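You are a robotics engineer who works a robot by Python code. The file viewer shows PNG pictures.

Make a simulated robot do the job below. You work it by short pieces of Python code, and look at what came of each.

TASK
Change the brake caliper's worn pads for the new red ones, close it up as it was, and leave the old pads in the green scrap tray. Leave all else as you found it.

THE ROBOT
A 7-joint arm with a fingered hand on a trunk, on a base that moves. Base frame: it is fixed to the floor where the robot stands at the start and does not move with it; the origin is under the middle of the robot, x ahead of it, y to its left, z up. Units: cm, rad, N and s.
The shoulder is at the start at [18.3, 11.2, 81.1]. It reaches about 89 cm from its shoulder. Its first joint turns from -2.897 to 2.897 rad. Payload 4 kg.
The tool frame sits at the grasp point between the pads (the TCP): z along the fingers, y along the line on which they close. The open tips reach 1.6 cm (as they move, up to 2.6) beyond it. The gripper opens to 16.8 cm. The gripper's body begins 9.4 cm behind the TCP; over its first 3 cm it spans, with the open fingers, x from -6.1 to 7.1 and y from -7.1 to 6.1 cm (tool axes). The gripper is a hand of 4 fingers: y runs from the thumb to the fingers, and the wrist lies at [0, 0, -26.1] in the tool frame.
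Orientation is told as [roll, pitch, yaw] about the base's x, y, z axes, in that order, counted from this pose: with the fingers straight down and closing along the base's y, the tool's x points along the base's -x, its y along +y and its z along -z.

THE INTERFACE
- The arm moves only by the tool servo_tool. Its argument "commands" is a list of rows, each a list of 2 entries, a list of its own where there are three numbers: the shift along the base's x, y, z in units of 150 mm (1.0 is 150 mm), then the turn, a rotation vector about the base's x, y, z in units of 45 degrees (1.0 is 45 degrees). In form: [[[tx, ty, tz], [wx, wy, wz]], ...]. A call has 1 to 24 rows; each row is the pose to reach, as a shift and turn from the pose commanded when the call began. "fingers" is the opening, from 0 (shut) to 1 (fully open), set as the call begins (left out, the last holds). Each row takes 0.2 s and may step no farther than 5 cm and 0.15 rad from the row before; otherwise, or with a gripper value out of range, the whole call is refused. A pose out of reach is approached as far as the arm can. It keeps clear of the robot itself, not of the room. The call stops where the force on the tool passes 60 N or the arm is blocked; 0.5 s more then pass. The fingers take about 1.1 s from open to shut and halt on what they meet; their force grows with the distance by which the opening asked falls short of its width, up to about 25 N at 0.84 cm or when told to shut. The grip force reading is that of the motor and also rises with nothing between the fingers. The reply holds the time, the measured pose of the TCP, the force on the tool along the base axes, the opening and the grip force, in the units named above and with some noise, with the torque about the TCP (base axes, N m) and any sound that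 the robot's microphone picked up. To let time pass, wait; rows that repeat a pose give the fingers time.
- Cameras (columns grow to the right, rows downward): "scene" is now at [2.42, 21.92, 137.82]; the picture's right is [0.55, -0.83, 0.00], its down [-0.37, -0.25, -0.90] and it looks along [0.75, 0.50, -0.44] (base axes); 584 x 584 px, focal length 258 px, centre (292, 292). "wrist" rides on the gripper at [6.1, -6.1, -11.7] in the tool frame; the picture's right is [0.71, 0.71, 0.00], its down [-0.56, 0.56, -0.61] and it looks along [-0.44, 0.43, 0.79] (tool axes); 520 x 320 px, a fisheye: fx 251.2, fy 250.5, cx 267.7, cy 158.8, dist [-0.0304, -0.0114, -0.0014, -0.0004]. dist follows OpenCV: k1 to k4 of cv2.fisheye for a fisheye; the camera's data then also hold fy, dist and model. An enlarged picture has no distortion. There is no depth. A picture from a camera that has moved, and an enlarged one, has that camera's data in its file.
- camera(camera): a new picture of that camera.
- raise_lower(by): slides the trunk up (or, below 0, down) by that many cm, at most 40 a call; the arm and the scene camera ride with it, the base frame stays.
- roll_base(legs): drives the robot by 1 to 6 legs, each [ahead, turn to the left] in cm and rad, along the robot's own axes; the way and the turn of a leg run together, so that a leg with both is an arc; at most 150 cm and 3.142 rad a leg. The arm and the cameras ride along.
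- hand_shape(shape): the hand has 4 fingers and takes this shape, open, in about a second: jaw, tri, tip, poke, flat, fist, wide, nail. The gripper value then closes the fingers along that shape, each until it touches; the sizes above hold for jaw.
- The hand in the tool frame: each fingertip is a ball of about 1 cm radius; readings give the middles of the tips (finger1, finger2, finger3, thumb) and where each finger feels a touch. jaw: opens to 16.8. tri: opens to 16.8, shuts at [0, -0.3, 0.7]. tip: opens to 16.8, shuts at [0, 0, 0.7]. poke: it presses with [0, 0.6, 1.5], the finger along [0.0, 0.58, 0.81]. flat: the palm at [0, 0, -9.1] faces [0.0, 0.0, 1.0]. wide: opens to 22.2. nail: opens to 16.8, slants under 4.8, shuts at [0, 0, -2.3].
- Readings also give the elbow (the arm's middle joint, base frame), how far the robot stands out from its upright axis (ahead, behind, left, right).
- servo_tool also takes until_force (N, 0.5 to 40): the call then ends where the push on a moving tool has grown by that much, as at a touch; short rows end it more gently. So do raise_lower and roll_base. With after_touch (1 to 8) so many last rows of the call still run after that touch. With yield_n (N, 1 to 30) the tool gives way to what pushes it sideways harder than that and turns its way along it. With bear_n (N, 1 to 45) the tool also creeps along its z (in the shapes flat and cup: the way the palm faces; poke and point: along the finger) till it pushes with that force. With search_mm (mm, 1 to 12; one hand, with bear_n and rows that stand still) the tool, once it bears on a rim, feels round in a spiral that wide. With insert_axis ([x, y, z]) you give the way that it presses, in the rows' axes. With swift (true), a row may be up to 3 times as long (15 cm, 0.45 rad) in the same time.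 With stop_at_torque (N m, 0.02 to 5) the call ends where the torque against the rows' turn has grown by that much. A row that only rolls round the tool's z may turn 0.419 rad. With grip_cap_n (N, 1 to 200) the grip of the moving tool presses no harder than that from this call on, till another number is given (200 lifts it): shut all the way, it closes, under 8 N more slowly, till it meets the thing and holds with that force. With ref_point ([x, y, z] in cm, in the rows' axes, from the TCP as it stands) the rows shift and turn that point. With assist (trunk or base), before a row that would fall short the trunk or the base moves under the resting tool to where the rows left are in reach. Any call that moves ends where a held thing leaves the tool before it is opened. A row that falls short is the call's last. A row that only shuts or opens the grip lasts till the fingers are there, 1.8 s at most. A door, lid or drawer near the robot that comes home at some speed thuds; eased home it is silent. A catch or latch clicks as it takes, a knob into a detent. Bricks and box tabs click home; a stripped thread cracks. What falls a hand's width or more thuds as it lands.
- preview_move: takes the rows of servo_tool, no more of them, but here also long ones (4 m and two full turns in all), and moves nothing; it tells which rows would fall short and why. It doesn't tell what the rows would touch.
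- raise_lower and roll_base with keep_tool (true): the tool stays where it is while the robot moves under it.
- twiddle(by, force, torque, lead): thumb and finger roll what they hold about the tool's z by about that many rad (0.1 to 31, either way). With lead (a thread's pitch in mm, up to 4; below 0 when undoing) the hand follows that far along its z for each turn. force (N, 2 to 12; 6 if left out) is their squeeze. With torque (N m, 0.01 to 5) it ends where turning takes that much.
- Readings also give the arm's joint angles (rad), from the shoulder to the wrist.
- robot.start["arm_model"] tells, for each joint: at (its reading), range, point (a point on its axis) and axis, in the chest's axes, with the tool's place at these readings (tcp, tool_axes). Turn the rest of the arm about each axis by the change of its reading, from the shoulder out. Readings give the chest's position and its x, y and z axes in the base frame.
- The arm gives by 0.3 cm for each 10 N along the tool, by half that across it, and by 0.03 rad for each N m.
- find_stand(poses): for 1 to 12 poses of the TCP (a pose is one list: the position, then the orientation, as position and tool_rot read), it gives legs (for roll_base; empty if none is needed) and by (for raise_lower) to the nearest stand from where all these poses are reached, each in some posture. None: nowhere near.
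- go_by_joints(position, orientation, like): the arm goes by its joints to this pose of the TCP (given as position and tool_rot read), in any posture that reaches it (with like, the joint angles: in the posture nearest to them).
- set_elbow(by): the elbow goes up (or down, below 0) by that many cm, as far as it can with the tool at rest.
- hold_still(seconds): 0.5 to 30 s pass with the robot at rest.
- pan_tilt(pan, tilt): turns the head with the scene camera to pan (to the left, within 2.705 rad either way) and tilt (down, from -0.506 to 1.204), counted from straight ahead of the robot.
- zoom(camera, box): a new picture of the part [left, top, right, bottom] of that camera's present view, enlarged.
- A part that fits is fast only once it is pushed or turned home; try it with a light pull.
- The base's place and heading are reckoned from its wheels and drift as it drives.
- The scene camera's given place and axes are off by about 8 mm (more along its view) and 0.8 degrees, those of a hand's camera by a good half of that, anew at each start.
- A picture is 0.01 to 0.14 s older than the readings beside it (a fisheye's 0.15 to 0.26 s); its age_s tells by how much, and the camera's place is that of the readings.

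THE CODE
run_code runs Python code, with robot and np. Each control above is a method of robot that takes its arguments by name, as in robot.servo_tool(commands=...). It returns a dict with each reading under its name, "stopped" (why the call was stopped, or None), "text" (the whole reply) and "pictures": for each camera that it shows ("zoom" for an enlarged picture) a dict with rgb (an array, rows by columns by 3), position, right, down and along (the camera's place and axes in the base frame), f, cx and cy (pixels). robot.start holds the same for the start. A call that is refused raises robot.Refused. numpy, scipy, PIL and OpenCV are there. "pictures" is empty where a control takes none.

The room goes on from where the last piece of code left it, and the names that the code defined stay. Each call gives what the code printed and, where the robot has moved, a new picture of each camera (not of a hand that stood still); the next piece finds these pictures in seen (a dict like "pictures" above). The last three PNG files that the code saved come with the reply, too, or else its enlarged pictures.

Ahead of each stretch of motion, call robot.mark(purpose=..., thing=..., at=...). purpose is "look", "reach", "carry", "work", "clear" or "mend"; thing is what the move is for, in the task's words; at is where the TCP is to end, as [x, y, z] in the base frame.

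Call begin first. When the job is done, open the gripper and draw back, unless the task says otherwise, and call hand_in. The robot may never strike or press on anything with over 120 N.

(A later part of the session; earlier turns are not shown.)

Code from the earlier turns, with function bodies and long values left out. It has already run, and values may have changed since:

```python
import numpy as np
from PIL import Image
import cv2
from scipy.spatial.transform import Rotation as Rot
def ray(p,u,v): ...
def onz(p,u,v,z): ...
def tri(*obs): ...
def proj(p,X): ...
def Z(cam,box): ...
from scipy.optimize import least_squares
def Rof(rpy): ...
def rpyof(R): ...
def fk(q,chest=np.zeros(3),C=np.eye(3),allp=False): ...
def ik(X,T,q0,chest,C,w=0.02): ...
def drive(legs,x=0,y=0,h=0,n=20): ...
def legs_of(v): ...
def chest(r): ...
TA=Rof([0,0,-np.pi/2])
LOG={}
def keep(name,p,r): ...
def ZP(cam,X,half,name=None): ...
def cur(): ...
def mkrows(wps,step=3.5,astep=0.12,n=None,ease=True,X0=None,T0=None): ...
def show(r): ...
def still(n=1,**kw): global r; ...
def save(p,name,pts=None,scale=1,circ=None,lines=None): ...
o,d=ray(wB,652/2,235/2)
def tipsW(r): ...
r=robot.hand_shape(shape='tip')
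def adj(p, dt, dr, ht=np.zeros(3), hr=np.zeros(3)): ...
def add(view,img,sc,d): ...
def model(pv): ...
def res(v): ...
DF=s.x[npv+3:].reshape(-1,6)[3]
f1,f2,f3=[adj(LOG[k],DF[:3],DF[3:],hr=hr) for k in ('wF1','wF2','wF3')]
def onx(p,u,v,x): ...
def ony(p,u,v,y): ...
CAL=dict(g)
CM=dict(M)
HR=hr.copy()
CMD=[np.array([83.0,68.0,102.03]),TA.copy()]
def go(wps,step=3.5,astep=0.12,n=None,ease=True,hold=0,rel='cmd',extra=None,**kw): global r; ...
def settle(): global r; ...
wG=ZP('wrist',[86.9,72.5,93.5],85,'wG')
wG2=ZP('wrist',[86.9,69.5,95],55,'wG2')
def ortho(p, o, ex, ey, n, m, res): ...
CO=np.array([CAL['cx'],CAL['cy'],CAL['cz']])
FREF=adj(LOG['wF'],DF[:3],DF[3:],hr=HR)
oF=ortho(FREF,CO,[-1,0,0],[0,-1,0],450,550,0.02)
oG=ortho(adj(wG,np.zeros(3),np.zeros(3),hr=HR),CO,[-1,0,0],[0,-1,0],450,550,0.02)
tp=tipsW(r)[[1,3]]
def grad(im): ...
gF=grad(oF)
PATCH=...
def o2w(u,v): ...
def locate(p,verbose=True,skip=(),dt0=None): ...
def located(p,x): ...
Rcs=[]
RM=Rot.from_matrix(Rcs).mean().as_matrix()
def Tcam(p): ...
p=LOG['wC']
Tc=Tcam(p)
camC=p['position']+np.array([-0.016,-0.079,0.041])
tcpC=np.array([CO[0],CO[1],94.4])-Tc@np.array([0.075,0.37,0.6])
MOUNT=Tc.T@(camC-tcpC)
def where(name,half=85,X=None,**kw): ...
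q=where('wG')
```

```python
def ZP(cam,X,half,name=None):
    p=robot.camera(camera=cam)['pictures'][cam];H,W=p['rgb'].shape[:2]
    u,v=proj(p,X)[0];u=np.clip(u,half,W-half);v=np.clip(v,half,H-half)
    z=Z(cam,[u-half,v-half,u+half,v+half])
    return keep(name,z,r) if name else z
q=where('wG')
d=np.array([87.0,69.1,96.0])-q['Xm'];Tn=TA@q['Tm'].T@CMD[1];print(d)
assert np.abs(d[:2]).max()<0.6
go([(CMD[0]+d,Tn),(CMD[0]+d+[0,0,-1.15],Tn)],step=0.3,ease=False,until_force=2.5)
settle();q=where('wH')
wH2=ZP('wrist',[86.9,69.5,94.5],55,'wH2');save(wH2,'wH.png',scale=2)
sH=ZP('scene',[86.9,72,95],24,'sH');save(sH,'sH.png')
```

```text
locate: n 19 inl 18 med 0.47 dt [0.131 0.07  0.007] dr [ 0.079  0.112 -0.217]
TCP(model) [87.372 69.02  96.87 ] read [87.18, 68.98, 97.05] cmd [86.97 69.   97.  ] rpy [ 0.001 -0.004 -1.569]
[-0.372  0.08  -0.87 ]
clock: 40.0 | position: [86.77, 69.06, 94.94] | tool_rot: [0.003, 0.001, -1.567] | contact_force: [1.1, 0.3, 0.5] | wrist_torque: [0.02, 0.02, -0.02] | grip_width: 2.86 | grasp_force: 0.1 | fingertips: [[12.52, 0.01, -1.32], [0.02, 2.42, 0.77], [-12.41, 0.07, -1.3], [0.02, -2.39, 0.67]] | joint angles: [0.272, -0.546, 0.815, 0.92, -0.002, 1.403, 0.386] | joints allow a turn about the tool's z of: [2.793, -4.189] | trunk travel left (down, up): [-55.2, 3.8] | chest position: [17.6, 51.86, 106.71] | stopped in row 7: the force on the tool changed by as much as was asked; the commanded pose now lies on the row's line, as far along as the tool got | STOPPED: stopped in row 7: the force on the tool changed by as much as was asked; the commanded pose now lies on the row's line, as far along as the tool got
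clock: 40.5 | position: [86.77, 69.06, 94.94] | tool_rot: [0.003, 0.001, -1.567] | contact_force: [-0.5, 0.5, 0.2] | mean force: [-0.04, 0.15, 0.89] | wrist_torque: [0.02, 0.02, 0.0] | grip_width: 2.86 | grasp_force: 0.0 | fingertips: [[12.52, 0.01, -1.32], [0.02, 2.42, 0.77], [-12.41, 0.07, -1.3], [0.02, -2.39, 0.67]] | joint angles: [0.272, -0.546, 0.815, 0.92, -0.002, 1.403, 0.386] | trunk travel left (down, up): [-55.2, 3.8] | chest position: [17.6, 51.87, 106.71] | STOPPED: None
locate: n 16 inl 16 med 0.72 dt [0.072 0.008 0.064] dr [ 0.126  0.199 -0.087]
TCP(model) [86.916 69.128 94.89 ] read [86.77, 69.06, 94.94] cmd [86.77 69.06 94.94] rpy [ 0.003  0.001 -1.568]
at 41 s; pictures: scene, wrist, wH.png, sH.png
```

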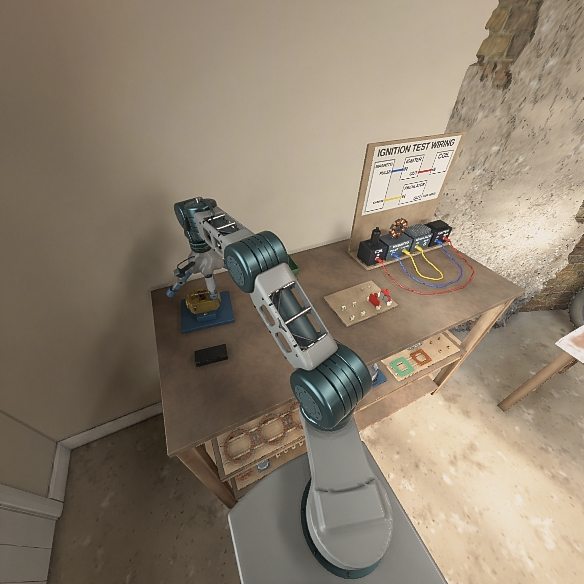

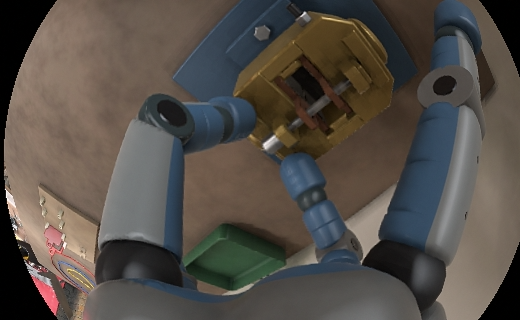

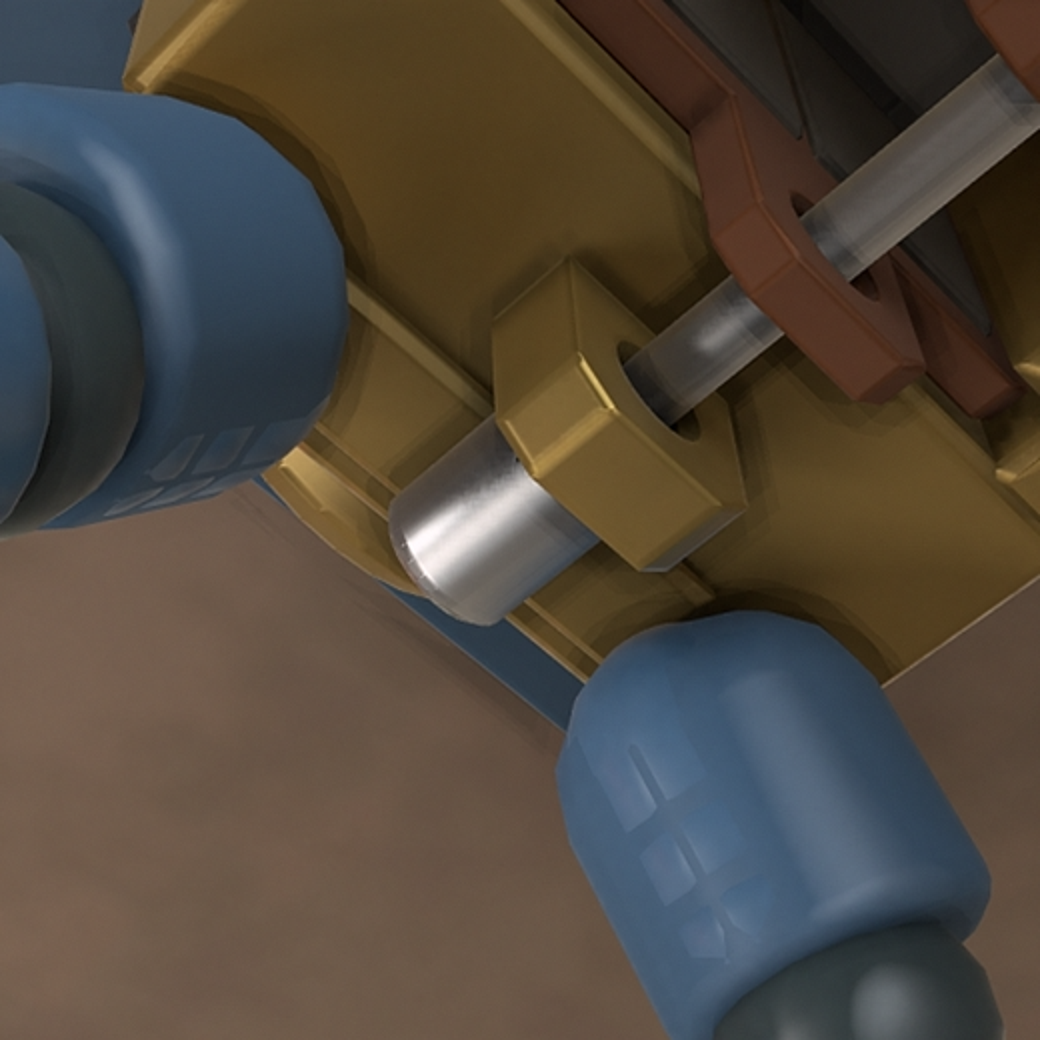

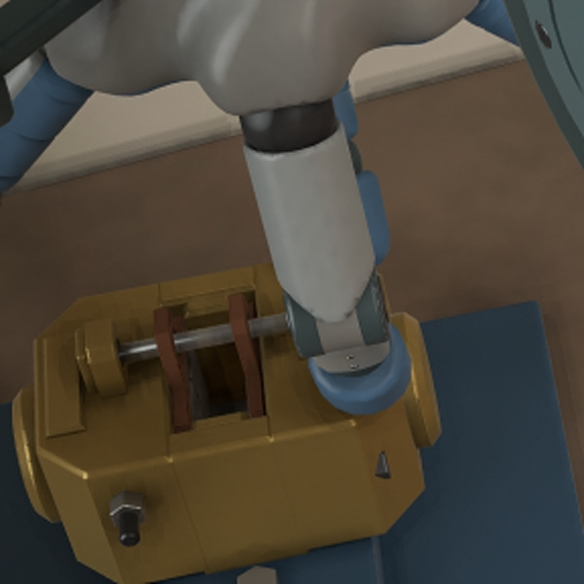

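```python
g2=located(wG2,LOG['wGL']['x']);h2=located(wH2,LOG['wHL']['x'])
h=lambda p,u,v:(p,u/2,v/2)
print('rib back top',*tri(h(f1,694,692),h(g2,690,590)))
print('rib front top',*tri(h(f1,276,287),h(g2,337,293)))
print('rib front base',*tri(h(f1,274,251),h(g2,335,262)))
print('lug top fl',*tri(h(f1,636,420),h(g2,590,397),h(h2,612,410)))
print('lug top fr',*tri(h(f1,538,500),h(g2,522,455),h(h2,535,478)))
print('lug side top l',*tri(h(f1,600,357),h(g2,560,345),h(h2,578,355)))
print('lug base l',*tri(h(f1,556,256),h(g2,552,268),h(h2,570,260)))
def edges_across(p,X,dirn,half,n=201):
    # brightness profile across a line
    pass
# pin axis: intersect mid-planes
def plane(p,a,b):
    o,d1=ray(p,a[0]/2,a[1]/2);_,d2=ray(p,b[0]/2,b[1]/2);n=np.cross(d1,d2);return o,n/np.linalg.norm(n)
def axis_from(views,y):
    A=[];B=[]
    for p,e1,e2 in views:
        for sgn,e in ((1,e1),(-1,e2)):
            o,n=plane(p,*e)
            if n[0]<0:n=-n
            A.append([n[0],n[2],-sgn]);B.append(n@o-n[1]*y)
    s_=np.linalg.lstsq(np.array(A),np.array(B),rcond=None);return s_[0]
V=[(f2,((360,628),(568,458)),((408,690),(620,524))),(g2,((760,220),(930,68)),((805,278),(980,127))),(h2,((801,220),(998,55)),((848,282),(1040,122)))]
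print('shaft x,z,r',axis_from(V,73))
V=[(f1,((345,545),(487,428)),((458,700),(608,578))),(g2,((398,492),(487,410)),((495,600),(586,520))),(h2,((398,495),(495,415)),((503,620),(601,538)))]
print('head x,z,r',axis_from(V,69.4))
```

```text
rib back top [89.009 69.646 93.321] [0.01, 0.01]
rib front top [85.176 69.599 93.605] [0.01, 0.01]
rib front base [85.042 69.712 93.493] [0.01, 0.01]
lug top fl [86.554 70.75  94.899] [0.01, 0.01, 0.01]
lug top fr [86.532 70.115 94.961] [0.0, 0.01, 0.01]
lug side top l [86.185 70.821 94.774] [0.01, 0.0, 0.02]
lug base l [86.202 70.786 93.433] [0.01, 0.01, 0.02]
shaft x,z,r [86.924 94.269  0.243]
head x,z,r [86.972 94.198  0.541]
at 41 s; pictures: none, as the robot has not moved
```

```python
go([(CMD[0]+[0.06,-0.03,0.22],None)],n=1,ease=False)
still(1,fingers=0.0,grip_cap_n=20)
settle();q=where('wI')
wI2=ZP('wrist',[86.9,69.5,94.5],55,'wI2');save(wI2,'wI.png',scale=2)
```

```text
clock: 41.0 | position: [86.79, 69.01, 95.04] | tool_rot: [0.003, 0.001, -1.567] | contact_force: [0.2, 0.2, 0.7] | wrist_torque: [-0.01, -0.01, 0.04] | grip_width: 2.86 | grasp_force: 0.2 | fingertips: [[12.52, 0.01, -1.32], [0.02, 2.42, 0.77], [-12.41, 0.07, -1.3], [0.02, -2.39, 0.67]] | joint angles: [0.271, -0.543, 0.813, 0.915, -0.002, 1.408, 0.386] | joints allow a turn about the tool's z of: [2.793, -4.189] | trunk travel left (down, up): [-55.2, 3.8] | chest position: [17.6, 51.87, 106.71] | STOPPED: None
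clock: 42.5 | position: [86.82, 68.97, 95.3] | tool_rot: [0.002, 0.001, -1.567] | contact_force: [-0.9, 0.3, 0.4] | mean force: [-0.23, 0.19, 0.57] | wrist_torque: [-0.03, 0.03, -0.01] | grip_width: 0.91 | grasp_force: 5.4 | fingertips: [[12.03, 0.02, -0.96], [-0.02, 1.27, 0.47], [-11.92, -0.01, -0.96], [-0.1, -0.97, 0.59]] | touch: [-, [-0.04, 0.62, 0.87], -, [0.05, -0.18, 0.99]] | joint angles: [0.271, -0.543, 0.812, 0.916, -0.003, 1.41, 0.386] | joints allow a turn about the tool's z of: [2.793, -4.189] | trunk travel left (down, up): [-55.2, 3.8] | chest position: [17.59, 51.87, 106.71] | STOPPED: None
clock: 43.0 | position: [86.82, 68.97, 95.32] | tool_rot: [0.003, 0.001, -1.567] | contact_force: [-2.0, 0.3, 2.3] | mean force: [-1.46, -0.02, 0.93] | wrist_torque: [-0.02, -0.01, -0.03] | grip_width: 0.85 | grasp_force: 4.9 | fingertips: [[11.69, -0.04, -0.57], [-0.03, 1.32, 0.52], [-11.67, -0.07, -0.69], [-0.05, -0.8, 0.51]] | touch: [-, [-0.02, 0.65, 0.96], -, [0.04, -0.22, 1.03]] | joint angles: [0.271, -0.543, 0.812, 0.916, -0.003, 1.41, 0.384] | trunk travel left (down, up): [-55.2, 3.8] | chest position: [17.58, 51.87, 106.71] | STOPPED: None
locate: n 17 inl 16 med 0.46 dt [ 0.144 -0.04   0.078] dr [-0.021  0.229  0.59 ]
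TCP(model) [86.879 69.053 95.161] read [86.82, 68.97, 95.32] cmd [86.83 69.03 95.16] rpy [ 0.003  0.003 -1.569]
at 43 s; pictures: scene, wrist, wI.png
```

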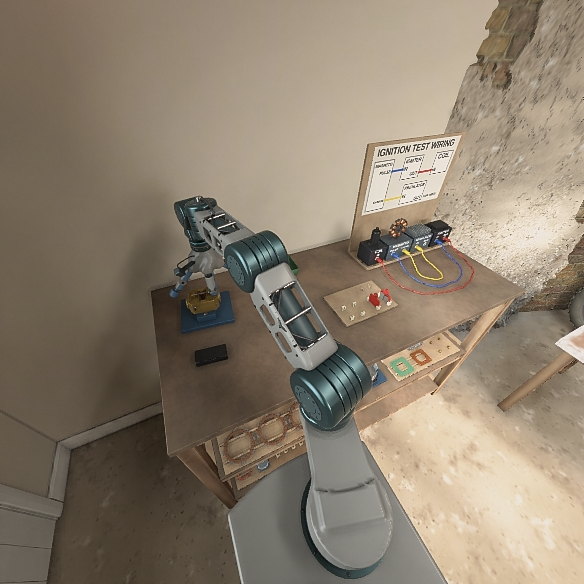

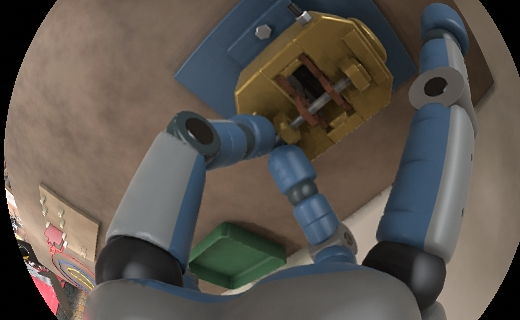

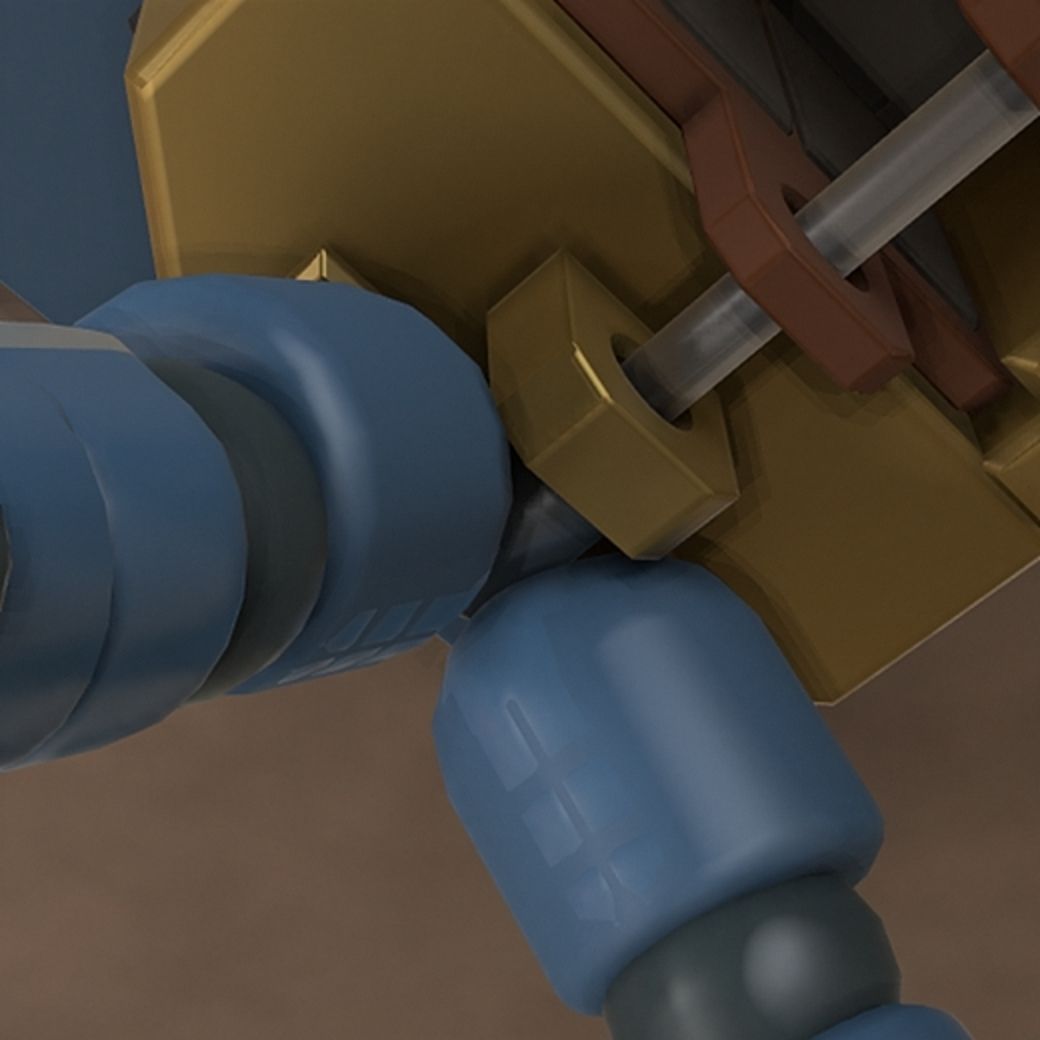

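```python
robot.mark(purpose='work',thing="pad pin of the brake caliper",at=[86.9,67.4,95.2])
go([(CMD[0]+[0.06,-1.6,-0.08],None)],step=0.25,ease=False,until_force=20)
settle();q=where('wJ',half=80)
wJ2=ZP('wrist',[86.9,69.5,94.5],55,'wJ2');save(wJ2,'wJ.png',scale=2)
sJ=ZP('scene',[86.9,72,95],24,'sJ');save(sJ,'sJ.png')
```

```text
clock: 44.9 | position: [86.69, 67.51, 95.15] | tool_rot: [0.003, 0.003, -1.569] | contact_force: [-0.9, 1.0, 2.1] | wrist_torque: [0.02, -0.01, 0.0] | grip_width: 0.74 | grasp_force: 5.2 | fingertips: [[11.92, 0.01, -0.79], [0.01, 1.13, 0.36], [-11.5, 0.0, -0.55], [0.02, -0.68, 0.47]] | touch: [-, [0.02, 0.66, 1.05], -, [0.07, -0.1, 0.98]] | joint angles: [0.304, -0.557, 0.792, 0.956, -0.003, 1.389, 0.367] | joints allow a turn about the tool's z of: [2.793, -4.363] | trunk travel left (down, up): [-55.2, 3.8] | chest position: [17.59, 51.88, 106.71] | STOPPED: None
clock: 45.4 | position: [86.69, 67.49, 95.15] | tool_rot: [0.003, 0.003, -1.569] | contact_force: [-0.3, 1.3, 2.2] | mean force: [-0.2, 1.11, 2.24] | wrist_torque: [0.01, 0.01, 0.02] | grip_width: 0.67 | grasp_force: 4.9 | fingertips: [[11.92, 0.01, -0.79], [0.05, 1.14, 0.44], [-11.5, 0.0, -0.55], [0.02, -0.68, 0.47]] | touch: [-, [-0.03, 0.69, 1.04], -, [0.08, -0.11, 1.01]] | joint angles: [0.304, -0.557, 0.791, 0.956, -0.003, 1.389, 0.367] | trunk travel left (down, up): [-55.2, 3.8] | chest position: [17.59, 51.87, 106.71] | STOPPED: None
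locate: n 18 inl 16 med 0.62 dt [ 0.105 -0.037 -0.05 ] dr [0.122 0.065 0.338]
TCP(model) [86.851 67.53  95.028] read [86.69, 67.49, 95.15] cmd [86.89 67.43 95.08] rpy [ 0.005  0.001 -1.569]
at 45 s; pictures: scene, wrist, wJ.png, sJ.png
```

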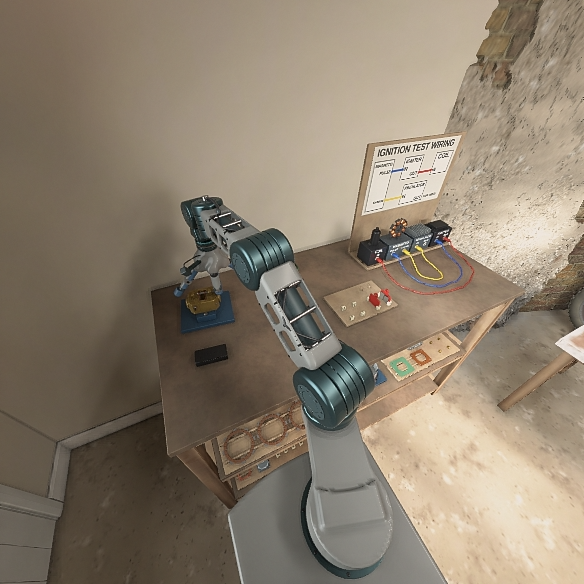

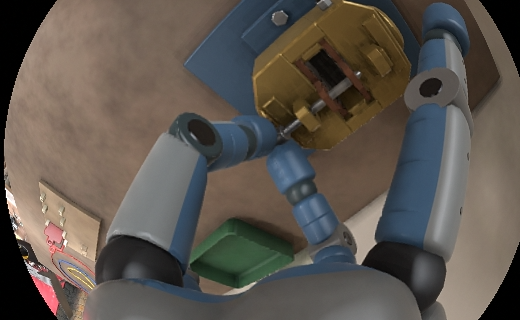

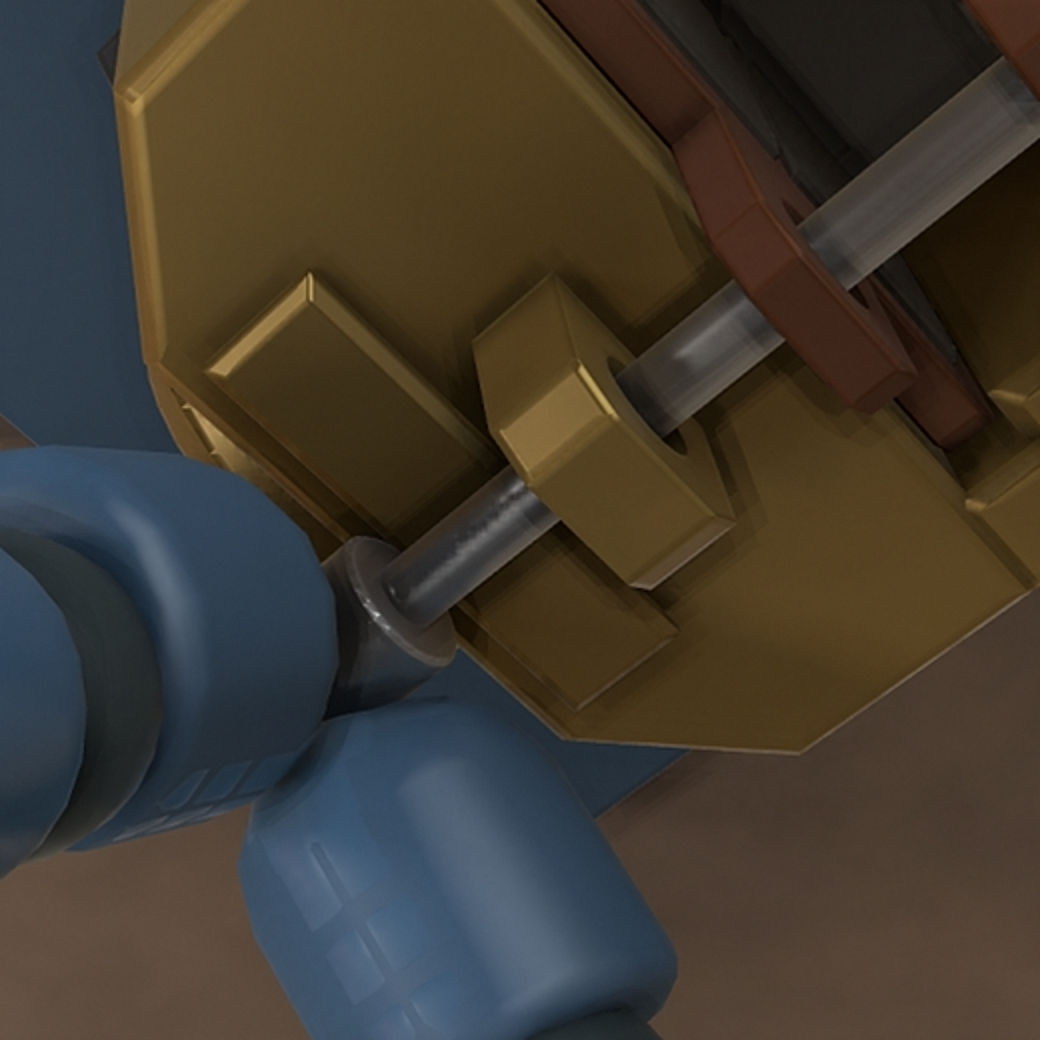

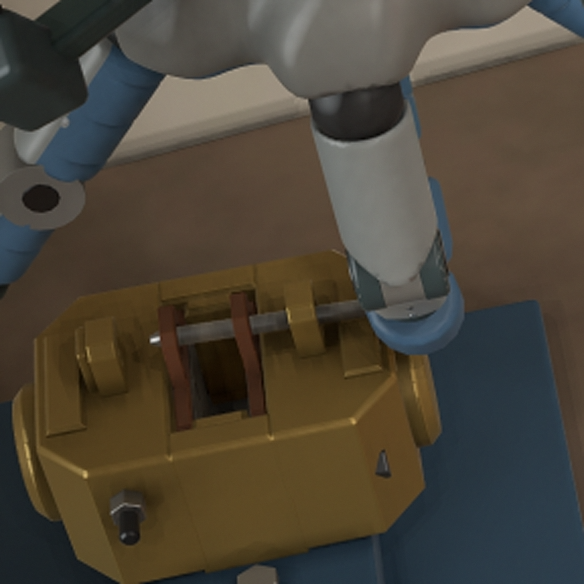

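```python
j2=located(wJ2,q['x'])
print('head inner centre',onx(j2,402/2,600/2,86.97))
robot.mark(purpose='reach',thing="pad pin of the brake caliper",at=[86.9,67.5,94.4])
still(1,fingers=0.14)
go([(CMD[0]+[0.08,0.05,-0.72],None)],step=0.25,ease=False,until_force=2.5)
settle();q=where('wK',half=80)
wK2=ZP('wrist',[86.9,69.0,94.5],55,'wK2');save(wK2,'wK.png',scale=2)
```

```text
head inner centre [86.97  68.706 94.172]
clock: 46.7 | position: [86.72, 67.31, 95.02] | tool_rot: [0.003, 0.002, -1.569] | contact_force: [-1.0, 0.0, 0.5] | mean force: [-0.13, 0.36, 1.13] | wrist_torque: [0.02, 0.02, 0.0] | grip_width: 2.34 | grasp_force: 0.1 | fingertips: [[12.45, 0.01, -1.18], [0.04, 2.03, 0.68], [-12.42, 0.03, -1.2], [0.05, -2.16, 0.72]] | joint angles: [0.304, -0.559, 0.792, 0.956, -0.002, 1.389, 0.365] | joints allow a turn about the tool's z of: [2.793, -4.363] | trunk travel left (down, up): [-55.2, 3.8] | chest position: [17.61, 51.87, 106.71] | STOPPED: None
clock: 47.7 | position: [86.93, 67.28, 94.26] | tool_rot: [0.003, 0.002, -1.569] | contact_force: [-0.1, 0.1, 1.0] | wrist_torque: [-0.02, 0.01, 0.0] | grip_width: 2.36 | grasp_force: 0.0 | fingertips: [[12.33, -0.04, -1.36], [0.04, 2.03, 0.68], [-12.45, -0.04, -1.23], [0.05, -2.16, 0.72]] | joint angles: [0.304, -0.557, 0.805, 0.96, -0.002, 1.374, 0.365] | joints allow a turn about the tool's z of: [2.793, -4.363] | trunk travel left (down, up): [-55.2, 3.8] | chest position: [17.61, 51.87, 106.71] | STOPPED: None
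clock: 48.2 | position: [86.92, 67.28, 94.27] | tool_rot: [0.003, 0.002, -1.569] | contact_force: [0.9, -0.3, -0.1] | mean force: [-0.05, -0.28, 0.05] | wrist_torque: [0.0, -0.01, -0.02] | grip_width: 2.36 | grasp_force: 0.1 | fingertips: [[12.33, -0.04, -1.36], [0.04, 2.03, 0.68], [-12.45, -0.04, -1.23], [0.05, -2.16, 0.72]] | joint angles: [0.304, -0.557, 0.803, 0.96, -0.002, 1.374, 0.365] | trunk travel left (down, up): [-55.2, 3.8] | chest position: [17.61, 51.87, 106.71] | STOPPED: None
locate: n 16 inl 14 med 0.34 dt [ 0.041 -0.003 -0.104] dr [0.013 0.024 0.743]
TCP(model) [87.026 67.503 94.269] read [86.92, 67.28, 94.27] cmd [86.97 67.48 94.36] rpy [ 0.003  0.002 -1.57 ]
at 48 s; pictures: scene, wrist, wK.png
```

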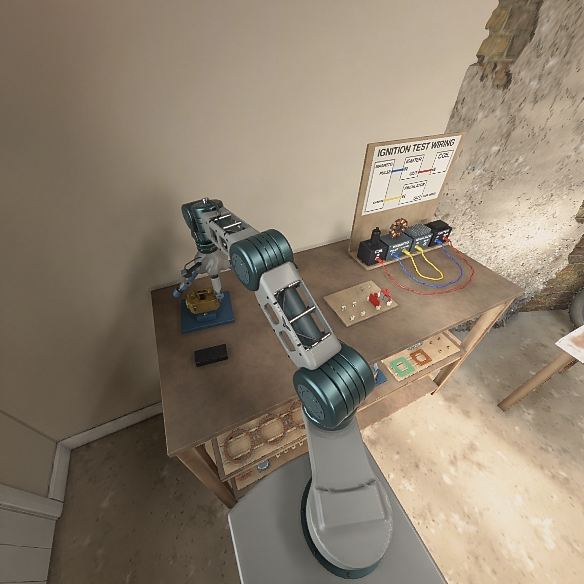

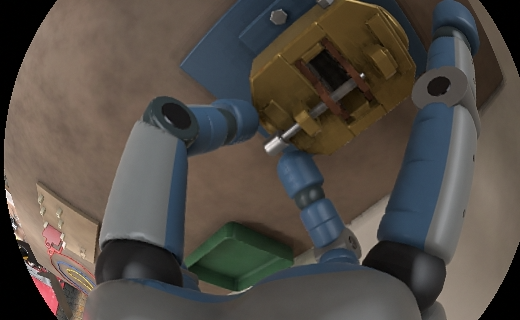

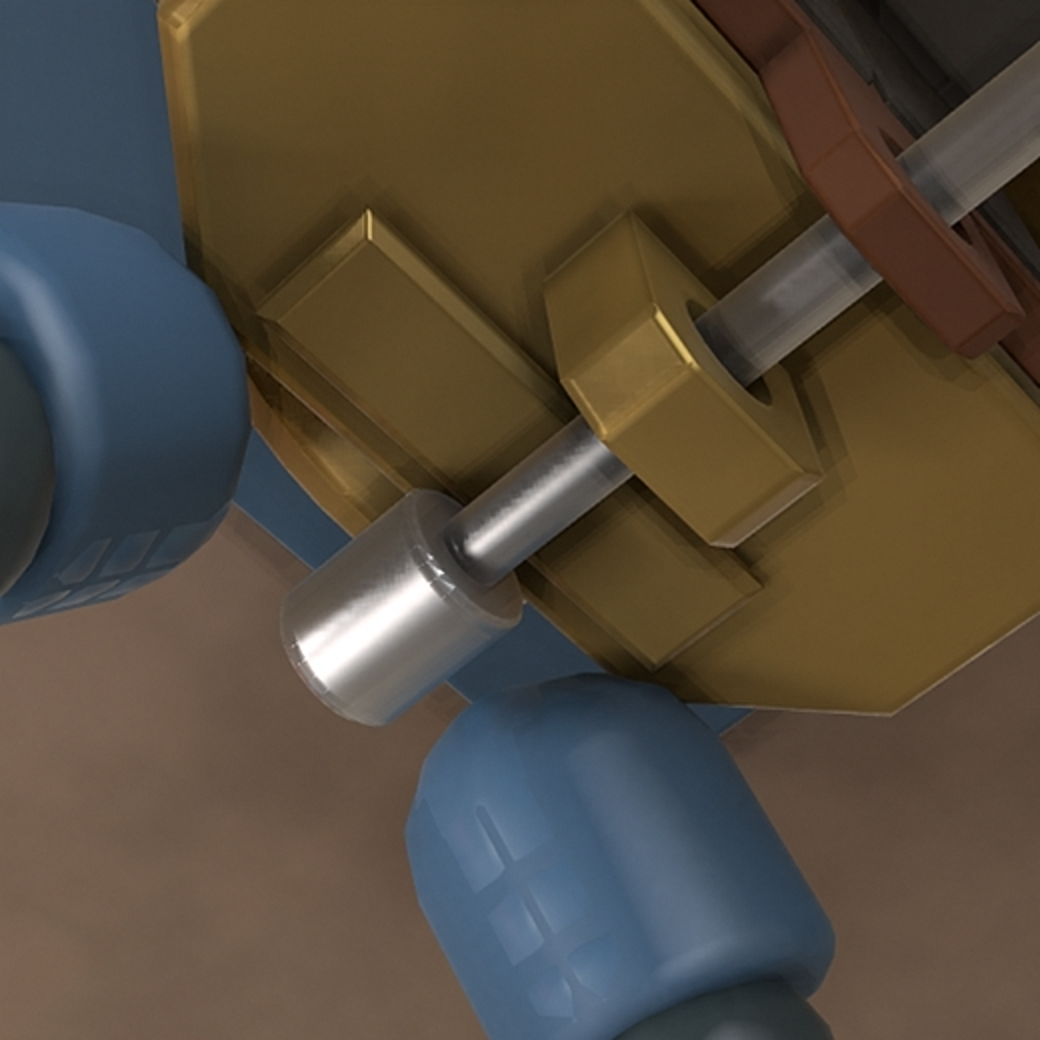

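```python
k2=located(wK2,q['x'])
def totool(q,X): return (np.array(X)-q['Xm'])@q['Tm']
for n,uv in dict(inner=(468,556),outer=(334,655),shaft1=(607,446),shaft2=(728,350),shaft3=(925,190)).items():
    X=onx(k2,uv[0]/2,uv[1]/2,86.97);print(n,X,totool(q,X))
for n,uv,ys in (('f2 pad',(525,895),(1.2,1.5,1.8)),('th pad',(110,560),(-1.3,-1.6,-1.9))):
    o,d=ray(k2,uv[0]/2,uv[1]/2);ot=totool(q,o);dt=d@q['Tm']
    print(n,[ot+dt*(y-ot[1])/dt[1] for y in ys])
t=ZP('wrist',q['Xm']+[0,0,-0.3],50,'wK3');t=located(t,q['x'])
ln=[[q['Xm']+q['Tm']@np.array([0,y,z]) for y in (-3,3)] for z in (-0.5,0.2,0.7,1.4)]
save(t,'wK3.png',scale=2,lines=ln)
```

```text
inner [86.97  68.706 94.159] [ 1.203 -0.055  0.111]
outer [86.97  67.5   94.056] [-0.003 -0.056  0.212]
shaft1 [86.97  69.869 94.182] [ 2.366 -0.053  0.09 ]
shaft2 [86.97  70.814 94.198] [ 3.311 -0.052  0.075]
shaft3 [86.97  72.245 94.187] [ 4.742 -0.05   0.089]
f2 pad [array([ 0.417,  1.2  , -1.527]), array([ 0.19 ,  1.5  , -1.107]), array([-0.038,  1.8  , -0.687])]
th pad [array([-0.947, -1.3  ,  1.043]), array([-0.52 , -1.6  ,  0.251]), array([-0.093, -1.9  , -0.541])]
at 48 s; pictures: wK3.png
```

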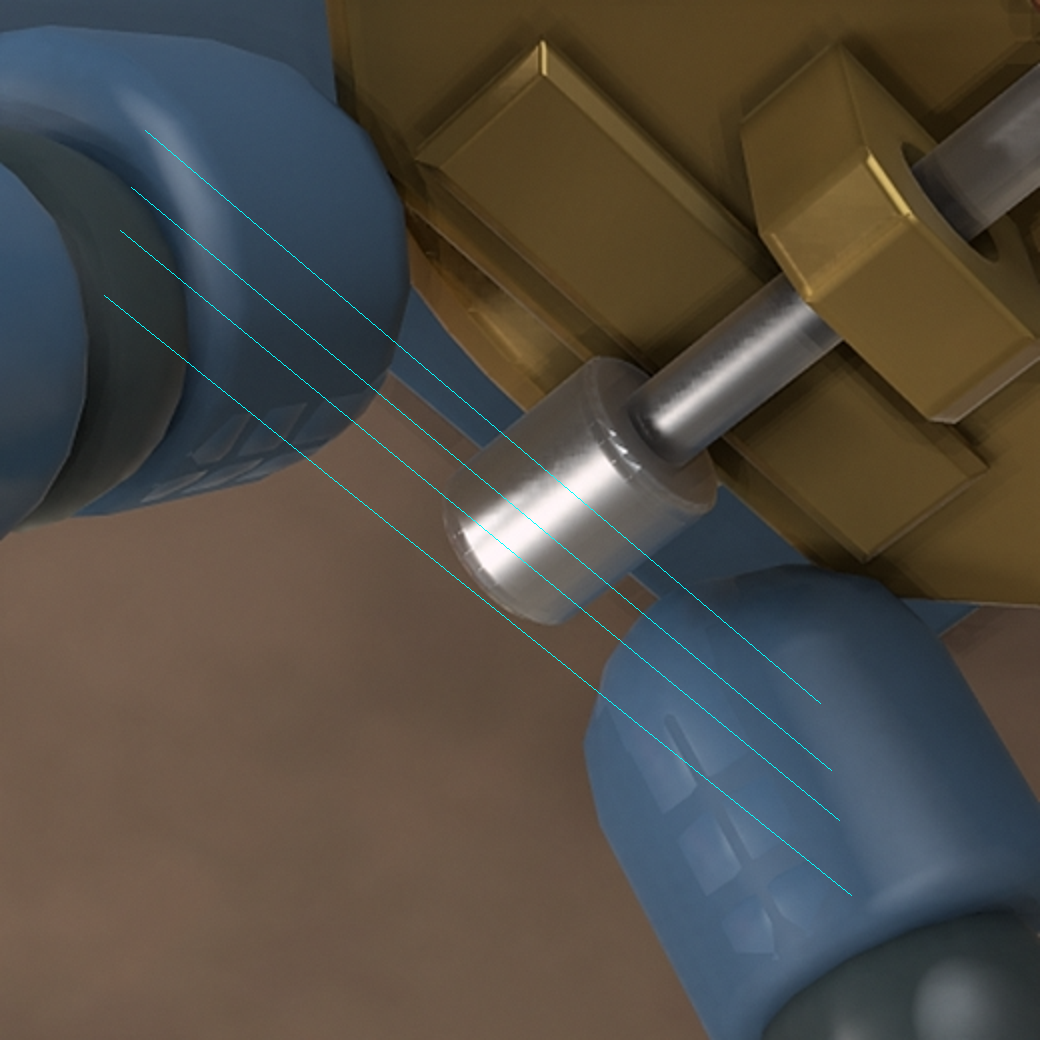

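```python
MOUNT=MOUNT+[0,0,0.5]
go([(CMD[0]+[0,0.38,0.05],None)],step=0.2,ease=False,until_force=2.0)
still(1,fingers=0.0,grip_cap_n=20)
settle();q=where('wL',half=80)
wL2=ZP('wrist',[86.9,69.0,94.5],55,'wL2');save(wL2,'wL.png',scale=2)
```

```text
clock: 49.4 | position: [86.9, 67.62, 94.4] | tool_rot: [0.003, 0.002, -1.569] | contact_force: [-0.9, -1.0, 0.5] | wrist_torque: [0.02, -0.01, -0.01] | grip_width: 2.37 | grasp_force: 0.0 | fingertips: [[12.33, -0.04, -1.36], [-0.07, 2.11, 0.6], [-12.45, -0.04, -1.23], [0.01, -2.11, 0.68]] | touch: [-, [0.52, 2.09, 1.25], -, [0.7, -2.07, 1.26]] | joint angles: [0.297, -0.552, 0.806, 0.953, 0.0, 1.379, 0.367] | joints allow a turn about the tool's z of: [2.793, -4.363] | trunk travel left (down, up): [-55.2, 3.8] | chest position: [17.6, 51.86, 106.71] | stopped in row 2: the force on the tool changed by as much as was asked; the commanded pose now lies on the row's line, as far along as the tool got | STOPPED: stopped in row 2: the force on the tool changed by as much as was asked; the commanded pose now lies on the row's line, as far along as the tool got
clock: 50.1 | position: [86.9, 67.62, 94.42] | tool_rot: [0.003, 0.002, -1.569] | contact_force: [-0.4, -1.1, 1.2] | mean force: [-0.03, -1.41, 0.94] | wrist_torque: [0.02, 0.05, -0.02] | grip_width: 0.92 | grasp_force: 0.1 | fingertips: [[12.33, -0.04, -1.36], [-0.05, 1.51, 0.66], [-12.45, -0.04, -1.23], [0.04, -1.29, 0.66]] | touch: [-, [0.46, 1.28, 1.16], -, [0.38, -1.13, 1.23]] | joint angles: [0.297, -0.552, 0.806, 0.953, 0.0, 1.379, 0.367] | joints allow a turn about the tool's z of: [2.793, -4.363] | trunk travel left (down, up): [-55.2, 3.8] | chest position: [17.6, 51.85, 106.71] | STOPPED: None
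clock: 50.6 | position: [86.92, 67.63, 94.37] | tool_rot: [0.003, 0.002, -1.569] | contact_force: [1.0, 0.2, -0.5] | mean force: [-0.65, -1.01, 1.32] | wrist_torque: [0.01, 0.02, 0.0] | grip_width: 0.76 | grasp_force: 8.2 | fingertips: [[12.02, 0.04, -1.0], [0.07, 1.33, 0.66], [-12.1, 0.02, -0.98], [-0.02, -1.14, 0.67]] | touch: [-, [0.01, 0.62, 0.63], -, [0.05, -0.45, 0.63]] | joint angles: [0.297, -0.552, 0.808, 0.953, 0.0, 1.379, 0.367] | trunk travel left (down, up): [-55.2, 3.8] | chest position: [17.62, 51.86, 106.71] | STOPPED: None
locate: n 17 inl 16 med 0.45 dt [0.128 0.035 0.046] dr [ 0.151 -0.17   1.984]
TCP(model) [87.026 67.77  94.915] read [86.92, 67.63, 94.37] cmd [86.9  67.62 94.4 ] rpy [ 0.002  0.003 -1.568]
at 51 s; pictures: scene, wrist, wL.png
```

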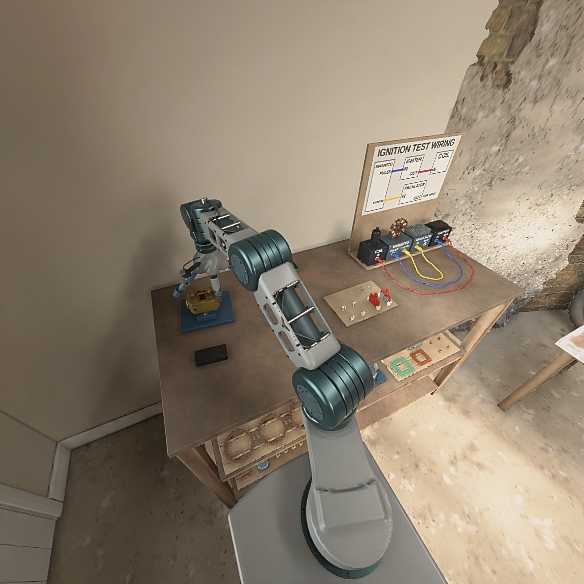

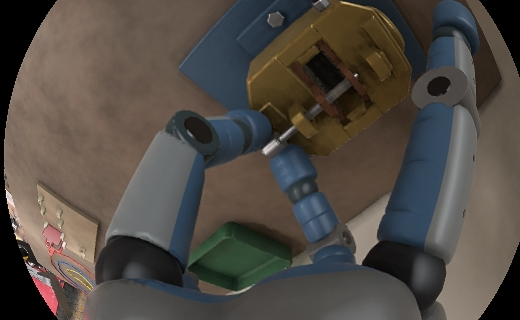

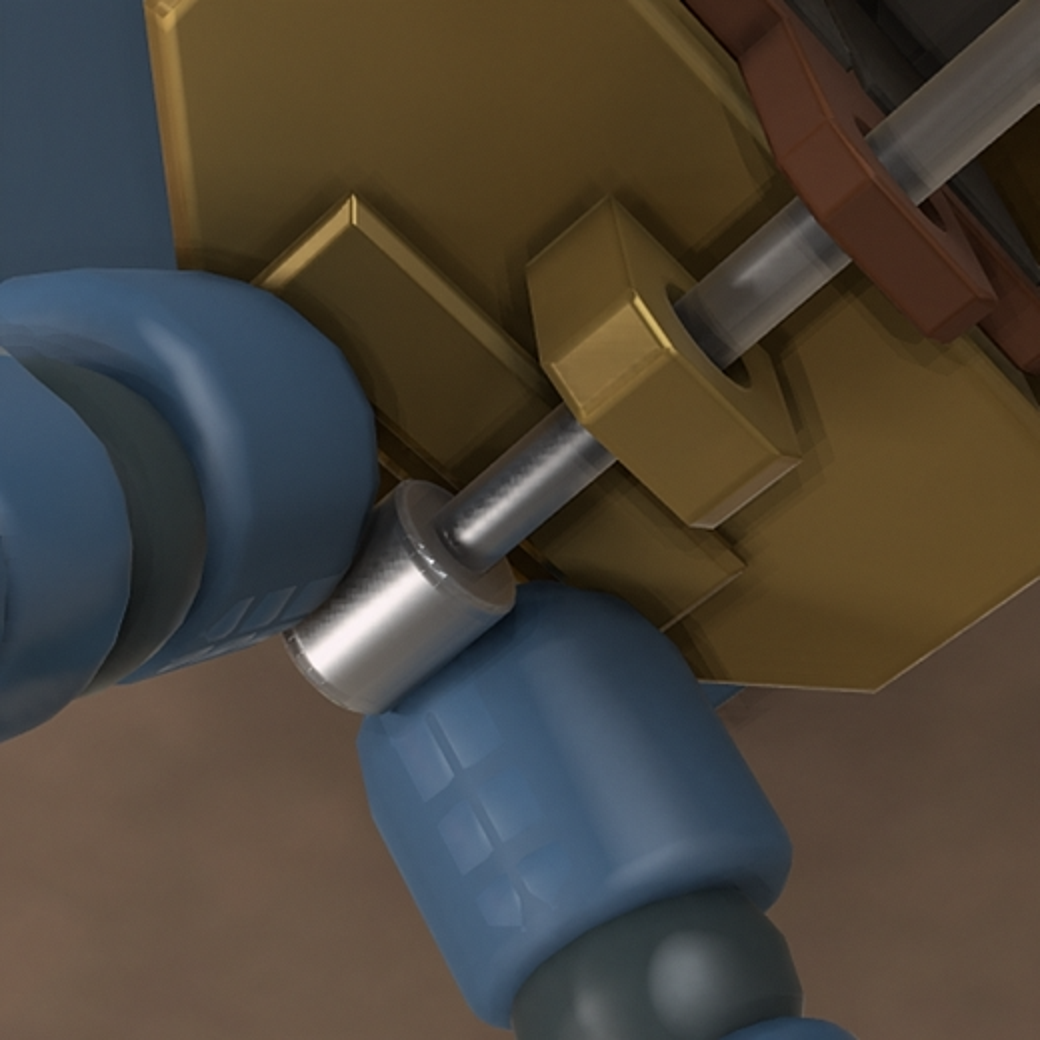

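```python
PINREF=dict(q=q,img=wL2,read=np.array(r['position']),cmd=CMD[0].copy(),q7=np.array(r['joint angles']))
wL3=keep('wL3',Z('wrist',[255,55,375,175]),r)
robot.mark(purpose='work',thing="pad pin of the brake caliper",at=[86.9,62.2,94.4])
go([(CMD[0]+[0.03,-5.4,0.0],None)],step=0.5,ease=False,until_force=12)
settle()
q=where('wM',half=75)
wM3=keep('wM3',Z('wrist',[255,55,375,175]),r)
save(wL3,'a.png',scale=2);save(wM3,'b.png',scale=2)
```

```text
clock: 53.3 | position: [86.92, 62.43, 94.62] | tool_rot: [0.005, 0.01, -1.567] | contact_force: [-0.5, 3.8, 1.9] | wrist_torque: [0.32, 0.04, -0.03] | grip_width: 0.88 | grasp_force: 20.0 | fingertips: [[11.84, 0.04, -0.81], [0.07, 1.33, 0.66], [-10.86, -0.04, 0.02], [0.0, -1.0, 0.5]] | touch: [[11.52, 0.07, -0.08], [-0.01, 0.67, 0.57], -, [0.05, -0.42, 0.63]] | joint angles: [0.387, -0.559, 0.752, 1.044, -0.04, 1.339, 0.319] | joints allow a turn about the tool's z of: [2.793, -4.363] | trunk travel left (down, up): [-55.2, 3.8] | chest position: [17.59, 51.9, 106.71] | STOPPED: None
clock: 53.8 | position: [87.06, 62.33, 94.58] | tool_rot: [0.005, 0.01, -1.567] | contact_force: [-0.4, 3.3, 2.2] | mean force: [0.72, 2.81, 2.63] | wrist_torque: [0.3, 0.02, -0.03] | grip_width: 0.88 | grasp_force: 20.3 | fingertips: [[11.84, 0.04, -0.81], [0.07, 1.33, 0.66], [-10.86, -0.04, 0.02], [0.0, -1.0, 0.5]] | touch: [[11.5, 0.04, -0.06], [0.02, 0.72, 0.64], -, [-0.01, -0.4, 0.62]] | joint angles: [0.389, -0.559, 0.752, 1.044, -0.04, 1.339, 0.318] | trunk travel left (down, up): [-55.2, 3.8] | chest position: [17.59, 51.89, 106.71] | STOPPED: None
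locate: n 6 inl 4 med 0.64 dt [ 0.111 -0.026 -0.011] dr [-0.021  0.099 -0.12 ]
TCP(model) [87.16  62.467 95.005] read [87.06, 62.33, 94.58] cmd [86.93 62.22 94.4 ] rpy [ 0.005  0.01  -1.568]
at 54 s; pictures: scene, wrist, a.png, b.png
```

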